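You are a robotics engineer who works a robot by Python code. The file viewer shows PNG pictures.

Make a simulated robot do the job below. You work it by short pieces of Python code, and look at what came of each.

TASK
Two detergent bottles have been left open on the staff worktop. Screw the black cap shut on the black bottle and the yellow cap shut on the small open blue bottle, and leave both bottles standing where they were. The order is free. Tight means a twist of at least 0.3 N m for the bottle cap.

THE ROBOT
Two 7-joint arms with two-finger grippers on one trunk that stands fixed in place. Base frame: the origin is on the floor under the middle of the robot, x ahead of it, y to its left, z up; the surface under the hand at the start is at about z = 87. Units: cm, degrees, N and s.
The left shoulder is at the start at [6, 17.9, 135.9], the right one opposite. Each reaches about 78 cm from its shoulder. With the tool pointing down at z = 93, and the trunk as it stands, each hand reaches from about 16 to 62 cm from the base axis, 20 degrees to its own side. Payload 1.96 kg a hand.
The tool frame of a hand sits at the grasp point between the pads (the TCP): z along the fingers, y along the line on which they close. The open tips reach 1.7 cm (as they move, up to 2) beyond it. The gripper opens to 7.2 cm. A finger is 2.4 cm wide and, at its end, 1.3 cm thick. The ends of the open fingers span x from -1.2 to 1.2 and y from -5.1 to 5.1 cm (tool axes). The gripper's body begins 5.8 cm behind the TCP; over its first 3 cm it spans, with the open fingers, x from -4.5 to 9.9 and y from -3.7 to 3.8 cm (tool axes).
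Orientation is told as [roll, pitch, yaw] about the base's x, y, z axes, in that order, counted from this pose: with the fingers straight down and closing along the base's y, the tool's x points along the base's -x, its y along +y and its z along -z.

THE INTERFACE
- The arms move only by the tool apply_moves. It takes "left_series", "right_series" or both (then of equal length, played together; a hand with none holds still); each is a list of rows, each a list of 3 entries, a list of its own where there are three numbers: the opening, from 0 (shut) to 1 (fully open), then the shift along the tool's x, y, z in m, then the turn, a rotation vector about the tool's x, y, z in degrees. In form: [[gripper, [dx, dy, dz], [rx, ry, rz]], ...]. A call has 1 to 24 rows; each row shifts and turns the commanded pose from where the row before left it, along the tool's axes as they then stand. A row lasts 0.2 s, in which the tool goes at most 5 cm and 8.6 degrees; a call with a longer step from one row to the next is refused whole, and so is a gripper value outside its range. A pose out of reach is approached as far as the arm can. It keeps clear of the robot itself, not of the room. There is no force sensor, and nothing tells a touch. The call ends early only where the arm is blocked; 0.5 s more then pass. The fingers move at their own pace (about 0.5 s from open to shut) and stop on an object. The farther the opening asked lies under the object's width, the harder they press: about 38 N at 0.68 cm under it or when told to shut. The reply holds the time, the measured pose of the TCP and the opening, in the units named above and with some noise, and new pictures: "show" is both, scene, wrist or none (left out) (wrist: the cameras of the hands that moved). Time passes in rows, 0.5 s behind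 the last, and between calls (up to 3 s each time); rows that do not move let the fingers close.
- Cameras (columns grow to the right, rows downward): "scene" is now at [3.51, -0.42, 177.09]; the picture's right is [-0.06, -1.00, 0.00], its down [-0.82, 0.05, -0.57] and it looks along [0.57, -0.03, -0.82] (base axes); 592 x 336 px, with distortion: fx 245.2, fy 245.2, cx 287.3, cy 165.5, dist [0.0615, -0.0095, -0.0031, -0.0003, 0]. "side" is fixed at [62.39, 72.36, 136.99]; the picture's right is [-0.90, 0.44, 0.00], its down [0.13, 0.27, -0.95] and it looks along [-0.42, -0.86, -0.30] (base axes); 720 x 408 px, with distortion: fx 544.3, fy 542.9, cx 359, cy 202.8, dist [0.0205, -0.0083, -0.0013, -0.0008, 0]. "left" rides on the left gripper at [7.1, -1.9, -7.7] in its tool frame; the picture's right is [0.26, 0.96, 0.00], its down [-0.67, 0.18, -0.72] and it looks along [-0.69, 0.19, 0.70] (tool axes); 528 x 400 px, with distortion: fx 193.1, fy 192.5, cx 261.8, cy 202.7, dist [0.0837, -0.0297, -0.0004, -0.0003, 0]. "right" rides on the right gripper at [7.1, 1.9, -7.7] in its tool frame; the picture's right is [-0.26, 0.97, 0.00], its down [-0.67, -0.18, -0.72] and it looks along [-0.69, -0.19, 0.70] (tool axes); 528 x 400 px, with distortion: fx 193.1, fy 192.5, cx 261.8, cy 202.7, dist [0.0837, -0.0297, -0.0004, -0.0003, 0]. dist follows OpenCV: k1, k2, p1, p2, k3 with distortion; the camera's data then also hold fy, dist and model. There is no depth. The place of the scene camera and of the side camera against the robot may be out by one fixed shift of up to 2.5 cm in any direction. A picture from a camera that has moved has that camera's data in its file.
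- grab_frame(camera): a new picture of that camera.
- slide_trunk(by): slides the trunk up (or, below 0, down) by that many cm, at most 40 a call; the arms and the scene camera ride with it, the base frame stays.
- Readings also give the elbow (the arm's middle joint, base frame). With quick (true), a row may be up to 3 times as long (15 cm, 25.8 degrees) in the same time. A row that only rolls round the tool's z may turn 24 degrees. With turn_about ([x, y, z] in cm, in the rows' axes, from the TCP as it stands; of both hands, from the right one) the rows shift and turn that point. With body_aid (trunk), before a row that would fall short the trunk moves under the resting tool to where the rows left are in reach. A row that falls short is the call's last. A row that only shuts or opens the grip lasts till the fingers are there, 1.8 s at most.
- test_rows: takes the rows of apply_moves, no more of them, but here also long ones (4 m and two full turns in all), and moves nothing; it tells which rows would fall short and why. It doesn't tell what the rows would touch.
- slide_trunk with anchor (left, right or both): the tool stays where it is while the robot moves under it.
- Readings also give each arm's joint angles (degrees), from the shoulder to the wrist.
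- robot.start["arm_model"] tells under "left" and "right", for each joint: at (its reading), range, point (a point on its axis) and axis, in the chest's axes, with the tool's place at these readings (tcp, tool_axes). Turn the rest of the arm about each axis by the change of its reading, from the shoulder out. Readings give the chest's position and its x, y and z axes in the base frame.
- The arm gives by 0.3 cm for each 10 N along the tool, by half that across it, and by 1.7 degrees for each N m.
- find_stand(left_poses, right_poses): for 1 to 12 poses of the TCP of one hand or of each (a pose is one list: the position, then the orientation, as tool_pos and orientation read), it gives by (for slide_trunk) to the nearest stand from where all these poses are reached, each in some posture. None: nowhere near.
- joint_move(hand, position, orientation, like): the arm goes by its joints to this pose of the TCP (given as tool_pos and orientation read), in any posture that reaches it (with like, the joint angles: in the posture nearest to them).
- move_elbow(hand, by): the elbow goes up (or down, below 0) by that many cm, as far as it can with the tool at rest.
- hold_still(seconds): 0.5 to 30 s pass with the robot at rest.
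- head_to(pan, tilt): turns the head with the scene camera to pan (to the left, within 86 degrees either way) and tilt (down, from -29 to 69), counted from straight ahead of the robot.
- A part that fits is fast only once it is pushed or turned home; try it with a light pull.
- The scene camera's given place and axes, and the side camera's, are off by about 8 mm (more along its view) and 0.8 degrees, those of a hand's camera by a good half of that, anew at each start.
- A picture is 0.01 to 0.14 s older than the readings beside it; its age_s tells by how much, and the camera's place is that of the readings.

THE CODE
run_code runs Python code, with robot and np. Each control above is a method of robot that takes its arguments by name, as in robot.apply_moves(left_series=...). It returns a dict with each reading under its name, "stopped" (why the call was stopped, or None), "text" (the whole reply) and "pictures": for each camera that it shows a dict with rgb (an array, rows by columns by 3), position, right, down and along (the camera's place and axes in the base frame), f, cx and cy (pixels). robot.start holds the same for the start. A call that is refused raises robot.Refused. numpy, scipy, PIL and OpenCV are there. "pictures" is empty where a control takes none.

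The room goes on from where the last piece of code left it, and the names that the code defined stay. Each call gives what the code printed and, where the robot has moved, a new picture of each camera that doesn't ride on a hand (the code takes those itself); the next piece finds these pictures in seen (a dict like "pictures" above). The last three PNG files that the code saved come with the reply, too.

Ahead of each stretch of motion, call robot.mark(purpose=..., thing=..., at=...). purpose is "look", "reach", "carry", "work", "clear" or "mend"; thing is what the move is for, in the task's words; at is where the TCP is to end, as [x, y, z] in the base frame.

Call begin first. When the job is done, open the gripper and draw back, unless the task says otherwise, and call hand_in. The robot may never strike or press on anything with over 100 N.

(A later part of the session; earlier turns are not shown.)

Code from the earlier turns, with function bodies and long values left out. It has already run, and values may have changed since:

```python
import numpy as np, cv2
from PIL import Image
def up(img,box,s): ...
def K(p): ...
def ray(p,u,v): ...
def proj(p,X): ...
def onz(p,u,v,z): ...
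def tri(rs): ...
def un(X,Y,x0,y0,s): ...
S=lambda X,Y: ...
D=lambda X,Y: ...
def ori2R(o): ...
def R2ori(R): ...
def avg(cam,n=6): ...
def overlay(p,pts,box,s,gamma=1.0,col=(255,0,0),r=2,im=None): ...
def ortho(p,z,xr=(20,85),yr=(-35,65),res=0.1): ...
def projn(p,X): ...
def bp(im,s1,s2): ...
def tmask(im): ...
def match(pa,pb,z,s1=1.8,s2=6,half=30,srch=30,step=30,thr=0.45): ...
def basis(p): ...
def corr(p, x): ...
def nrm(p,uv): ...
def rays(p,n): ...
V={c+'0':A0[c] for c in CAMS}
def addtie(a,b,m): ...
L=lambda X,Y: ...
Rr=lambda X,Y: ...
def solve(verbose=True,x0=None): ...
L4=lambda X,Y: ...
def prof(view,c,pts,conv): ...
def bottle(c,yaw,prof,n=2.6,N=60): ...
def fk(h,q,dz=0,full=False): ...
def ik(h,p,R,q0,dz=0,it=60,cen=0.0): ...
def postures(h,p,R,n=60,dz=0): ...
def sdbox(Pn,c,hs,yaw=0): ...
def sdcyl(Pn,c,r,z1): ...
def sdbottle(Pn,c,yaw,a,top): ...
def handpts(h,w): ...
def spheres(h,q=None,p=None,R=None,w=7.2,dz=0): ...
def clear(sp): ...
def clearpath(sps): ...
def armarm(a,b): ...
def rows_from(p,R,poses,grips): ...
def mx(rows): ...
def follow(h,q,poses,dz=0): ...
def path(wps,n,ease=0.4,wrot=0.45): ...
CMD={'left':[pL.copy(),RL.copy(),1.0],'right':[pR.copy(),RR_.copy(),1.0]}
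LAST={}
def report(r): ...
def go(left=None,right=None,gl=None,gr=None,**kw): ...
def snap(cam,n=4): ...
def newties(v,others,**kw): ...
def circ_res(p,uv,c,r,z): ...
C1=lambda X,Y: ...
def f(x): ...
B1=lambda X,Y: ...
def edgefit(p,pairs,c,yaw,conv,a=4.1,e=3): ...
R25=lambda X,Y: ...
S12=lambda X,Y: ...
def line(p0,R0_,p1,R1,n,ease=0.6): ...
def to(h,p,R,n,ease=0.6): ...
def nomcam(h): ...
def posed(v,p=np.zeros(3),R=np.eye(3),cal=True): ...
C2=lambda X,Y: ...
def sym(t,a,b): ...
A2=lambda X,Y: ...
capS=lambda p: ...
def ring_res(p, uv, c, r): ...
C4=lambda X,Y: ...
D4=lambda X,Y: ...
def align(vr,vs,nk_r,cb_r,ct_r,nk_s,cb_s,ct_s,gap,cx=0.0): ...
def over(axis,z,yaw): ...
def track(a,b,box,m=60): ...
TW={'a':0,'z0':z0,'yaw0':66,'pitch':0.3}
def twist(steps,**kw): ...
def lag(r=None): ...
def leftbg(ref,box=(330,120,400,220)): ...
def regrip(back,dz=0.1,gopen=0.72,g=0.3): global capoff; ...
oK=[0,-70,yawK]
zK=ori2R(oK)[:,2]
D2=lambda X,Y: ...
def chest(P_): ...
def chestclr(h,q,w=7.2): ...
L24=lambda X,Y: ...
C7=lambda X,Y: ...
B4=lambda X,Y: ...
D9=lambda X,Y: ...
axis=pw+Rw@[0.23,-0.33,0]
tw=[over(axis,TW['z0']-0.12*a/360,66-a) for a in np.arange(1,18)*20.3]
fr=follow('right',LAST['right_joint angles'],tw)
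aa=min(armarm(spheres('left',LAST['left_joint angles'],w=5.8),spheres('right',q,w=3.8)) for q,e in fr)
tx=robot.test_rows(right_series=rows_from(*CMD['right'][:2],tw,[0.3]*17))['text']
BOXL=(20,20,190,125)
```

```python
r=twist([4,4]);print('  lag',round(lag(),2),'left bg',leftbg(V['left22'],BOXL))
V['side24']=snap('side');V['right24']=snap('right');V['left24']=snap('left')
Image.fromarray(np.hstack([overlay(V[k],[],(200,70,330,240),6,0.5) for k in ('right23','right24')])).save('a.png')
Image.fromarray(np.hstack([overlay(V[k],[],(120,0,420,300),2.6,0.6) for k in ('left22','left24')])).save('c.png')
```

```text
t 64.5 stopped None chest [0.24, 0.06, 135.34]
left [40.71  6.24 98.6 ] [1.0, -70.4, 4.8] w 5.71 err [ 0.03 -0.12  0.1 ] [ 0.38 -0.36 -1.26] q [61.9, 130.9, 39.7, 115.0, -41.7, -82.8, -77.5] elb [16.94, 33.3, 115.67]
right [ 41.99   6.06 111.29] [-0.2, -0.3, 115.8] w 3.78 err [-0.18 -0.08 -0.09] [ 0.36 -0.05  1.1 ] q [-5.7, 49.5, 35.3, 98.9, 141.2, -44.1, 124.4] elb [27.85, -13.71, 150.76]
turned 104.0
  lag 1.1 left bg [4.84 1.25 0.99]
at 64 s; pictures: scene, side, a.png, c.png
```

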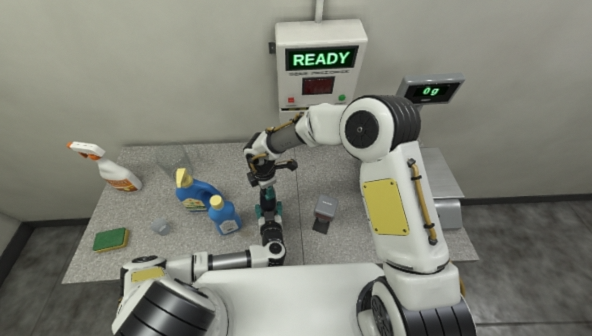

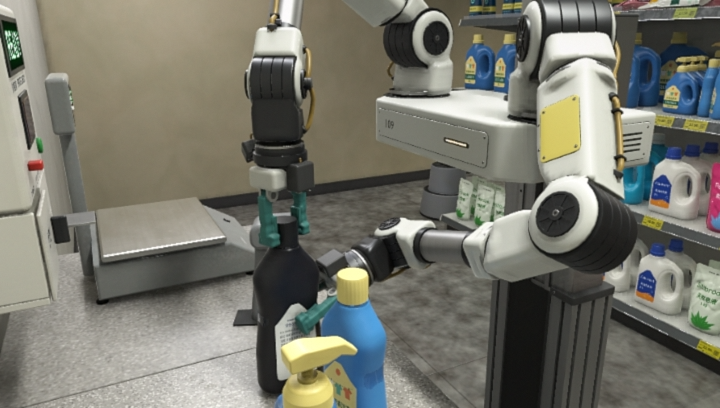

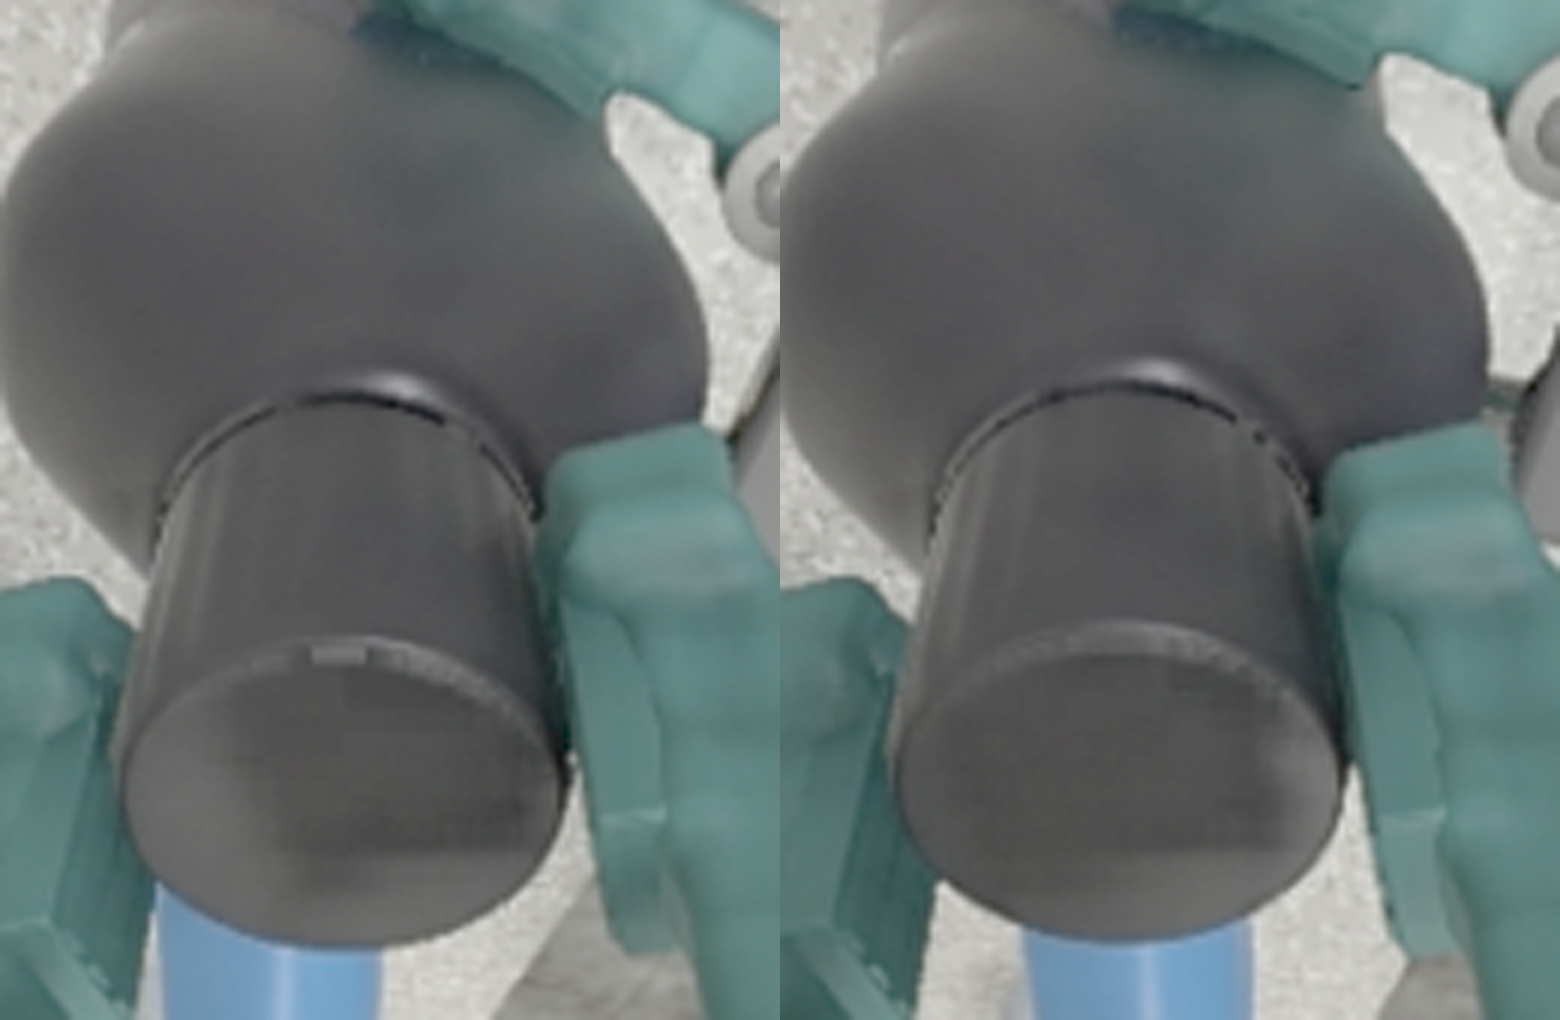

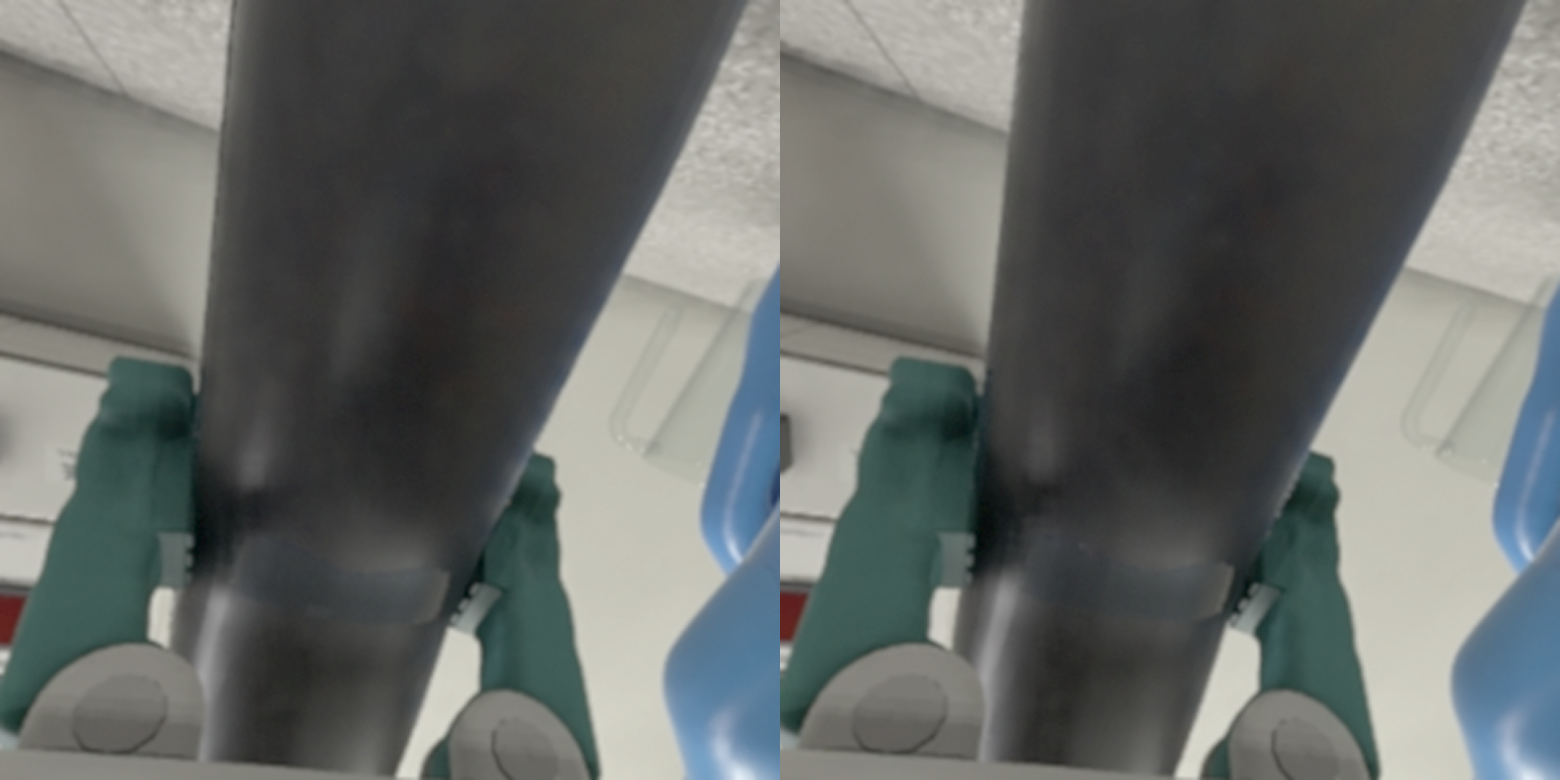

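```python
qL=np.array(LAST['left_joint angles']);qR=np.array(LAST['right_joint angles'])
p0,Rr0=CMD['right'][:2];pl0,Rl0=CMD['left'][:2];yw=R2ori(Rr0)
endR=p0+[-1.5,-3,11];endL=np.array([31.3,7.2,101.3])
pr=[(p0,Rr0)]+path([(0,p0,yw),(0.45,p0+[0,0,5],yw),(1,endR,yw)],9,0.6);pr+=[pr[-1]]*3
pl=[(pl0,Rl0)]*5+path([(0,pl0,oK),(0.33,pl0-3.4*zK,oK),(0.66,pl0-6.8*zK,[0,-70,5]),(1,endL,[0,-70,-6])],8,0.6)
gl=[0.65,0.82,0.9,1,1]+[1]*8;gr=[0.85]+[1]*12
fl=follow('left',qL,pl);fr=follow('right',qR,pr)
print(clear(spheres('left',fl[-1][0])),[chestclr('left',q) for q,e in fl],[round(clear(spheres('left',None,p,R))['black'],1) for p,R in pl])
tx=robot.test_rows(left_series=rows_from(pl0,Rl0,pl,gl),right_series=rows_from(p0,Rr0,pr,gr))['text'];print(tx)
assert 'every' in tx and min(chestclr('left',q) for q,e in fl)>0.3
robot.mark(purpose='clear',thing='black cap and black bottle',at=endR.round(1).tolist())
r=go(pl,pr,gl,gr)
V['side25']=snap('side');V['scene25']=snap('scene');V['left25']=snap('left');V['right25']=snap('right')
Image.fromarray(np.hstack([overlay(V[k],[],(230,190,420,408),4,0.65) for k in ('side0','side25')])).save('a.png')
Image.fromarray(np.vstack([overlay(V[k],[],(60,130,400,280),4,0.8) for k in ('scene0','scene25')])).save('b.png')
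Image.fromarray(np.hstack([overlay(V[k],[],(0,0,528,400),1.7,0.6) for k in ('left25','right25')])).save('c.png')
```

```text
{'table': 7.641457831956906, 'blue': 6.736397692929922, 'black': 4.793109212392701, 'pump': 18.86252618173799, 'scanner': 10.514486938150313, 'cup': 28.77832134621614} [3.9, 3.9, 3.9, 3.9, 3.9, 3.6, 3.1, 2.4, 1.6, 1.0, 0.7, 0.6, 0.6] [0.2, 0.2, 0.2, 0.2, 0.2, 0.3, 0.7, 1.3, 2.1, 3.3, 4.1, 4.5, 4.8]
every row is in reach
t 68.4 stopped None chest [0.2, 0.23, 135.4]
left [ 31.24   7.11 101.42] [0.7, -70.0, -6.5] w 7.16 err [-0.06 -0.09  0.12] [ 0.24 -0.03  0.16] q [63.8, 117.0, 21.9, 132.7, -49.5, -87.6, -72.6] elb [16.96, 37.72, 120.11]
right [ 40.58   2.96 122.55] [0.1, 0.1, 114.9] w 7.18 err [-0.09 -0.18  0.17] [-0.13  0.05  0.2 ] q [10.6, 33.7, 51.1, 106.2, 148.3, -55.6, 119.7] elb [23.33, -18.14, 156.7]
at 68 s; pictures: scene, side, a.png, b.png, c.png
```

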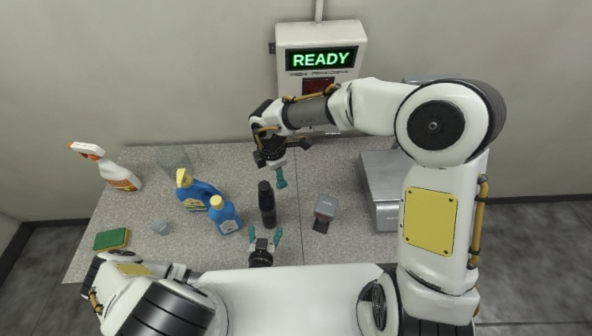

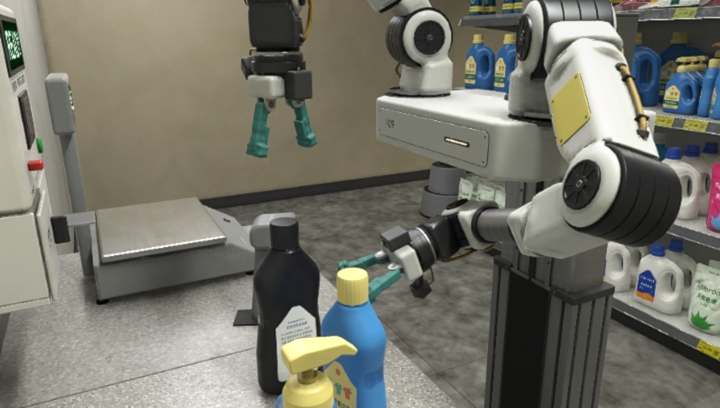

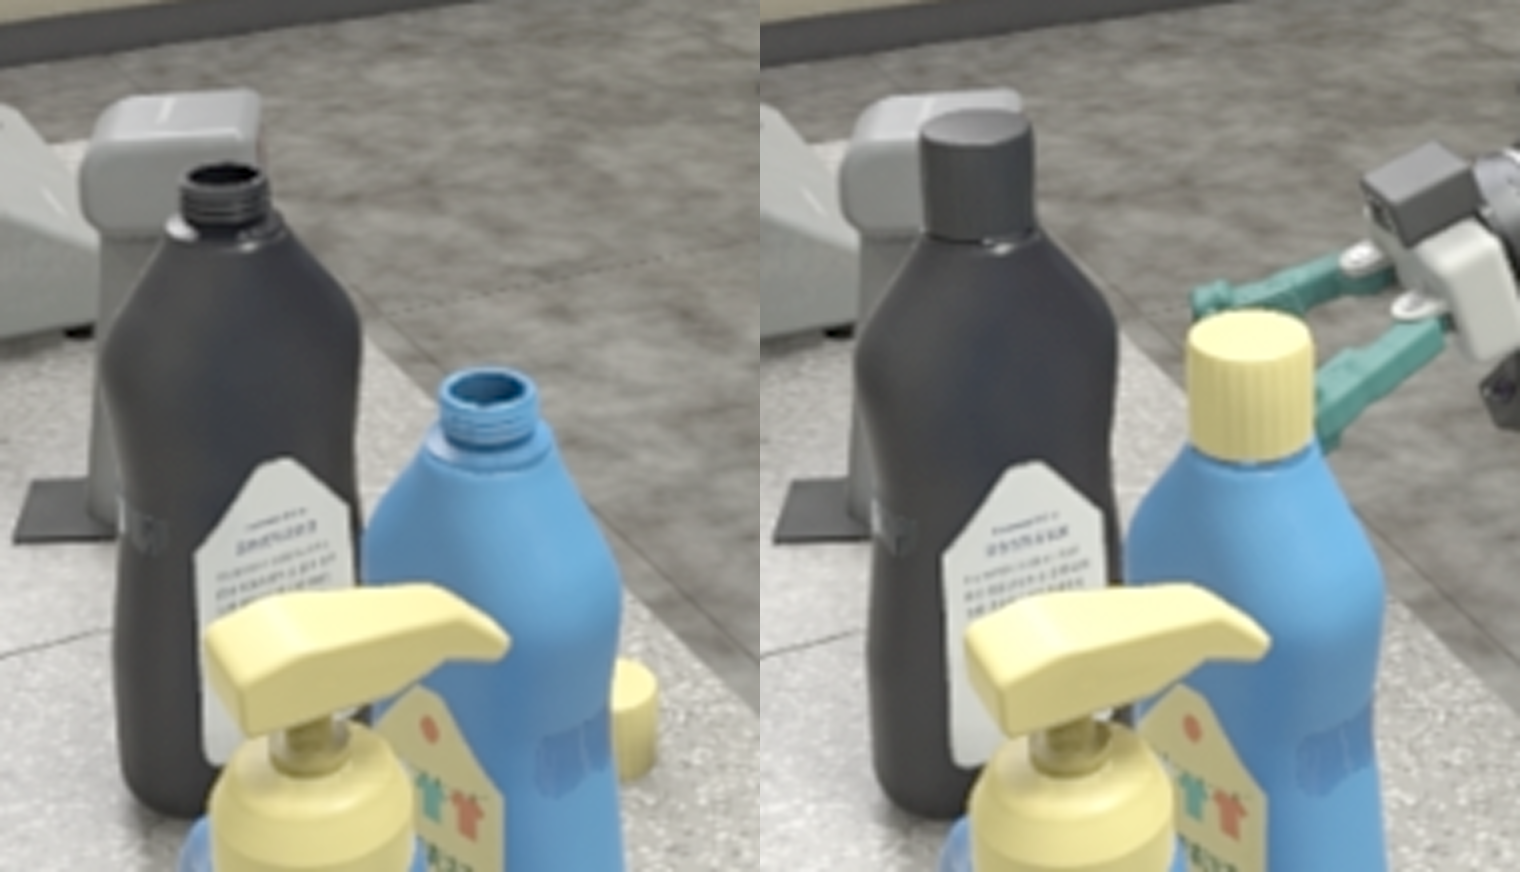

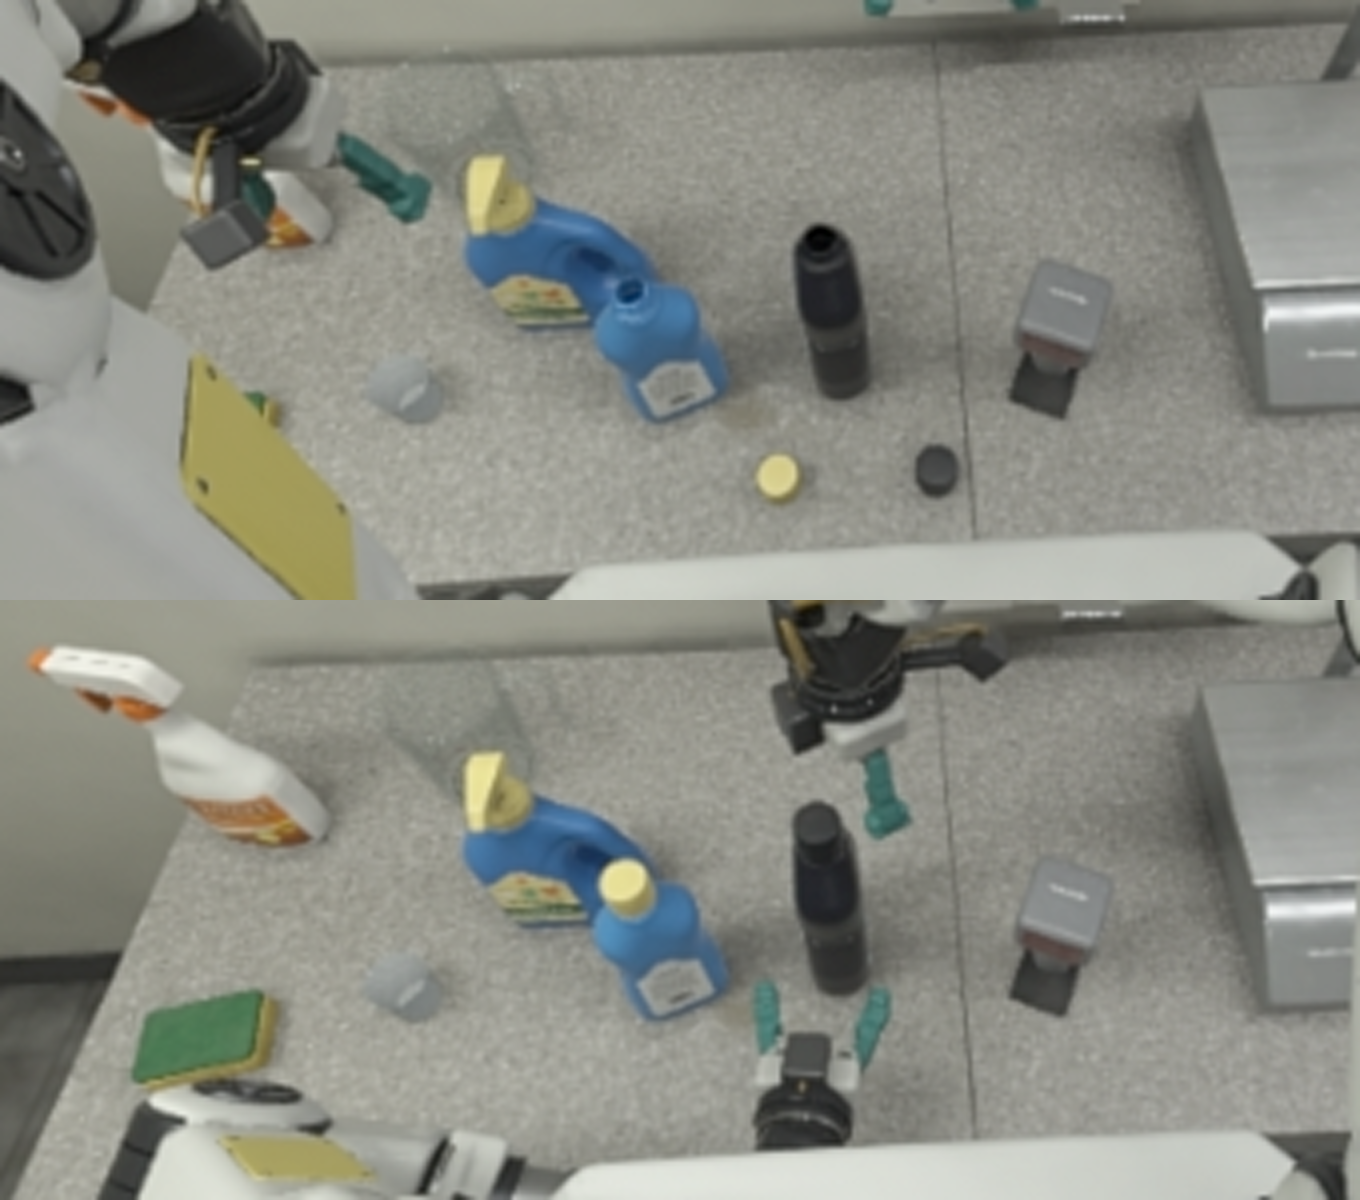

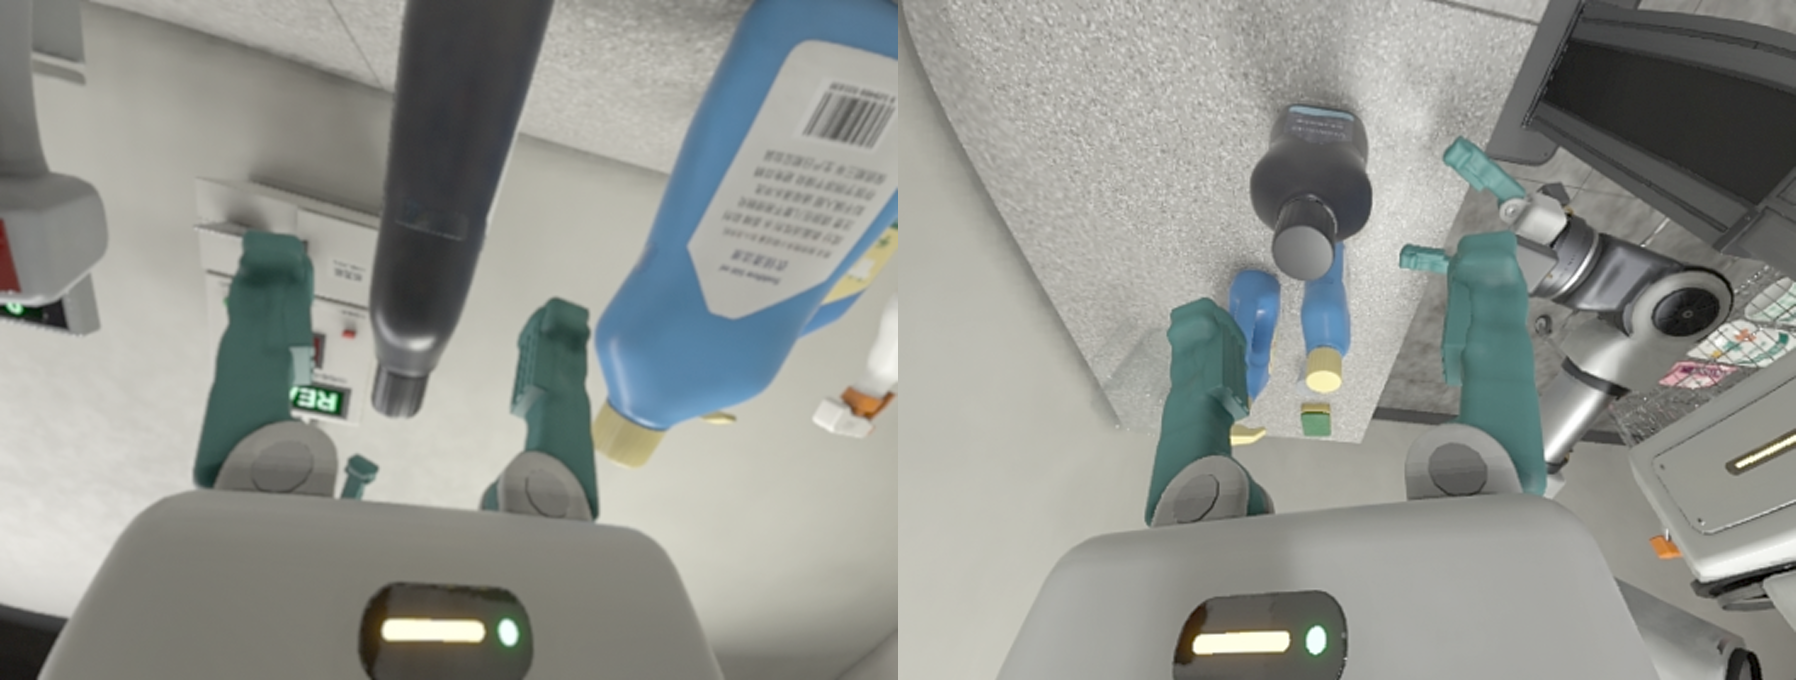

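Request:
hand_in()

```text
Handed in.
```

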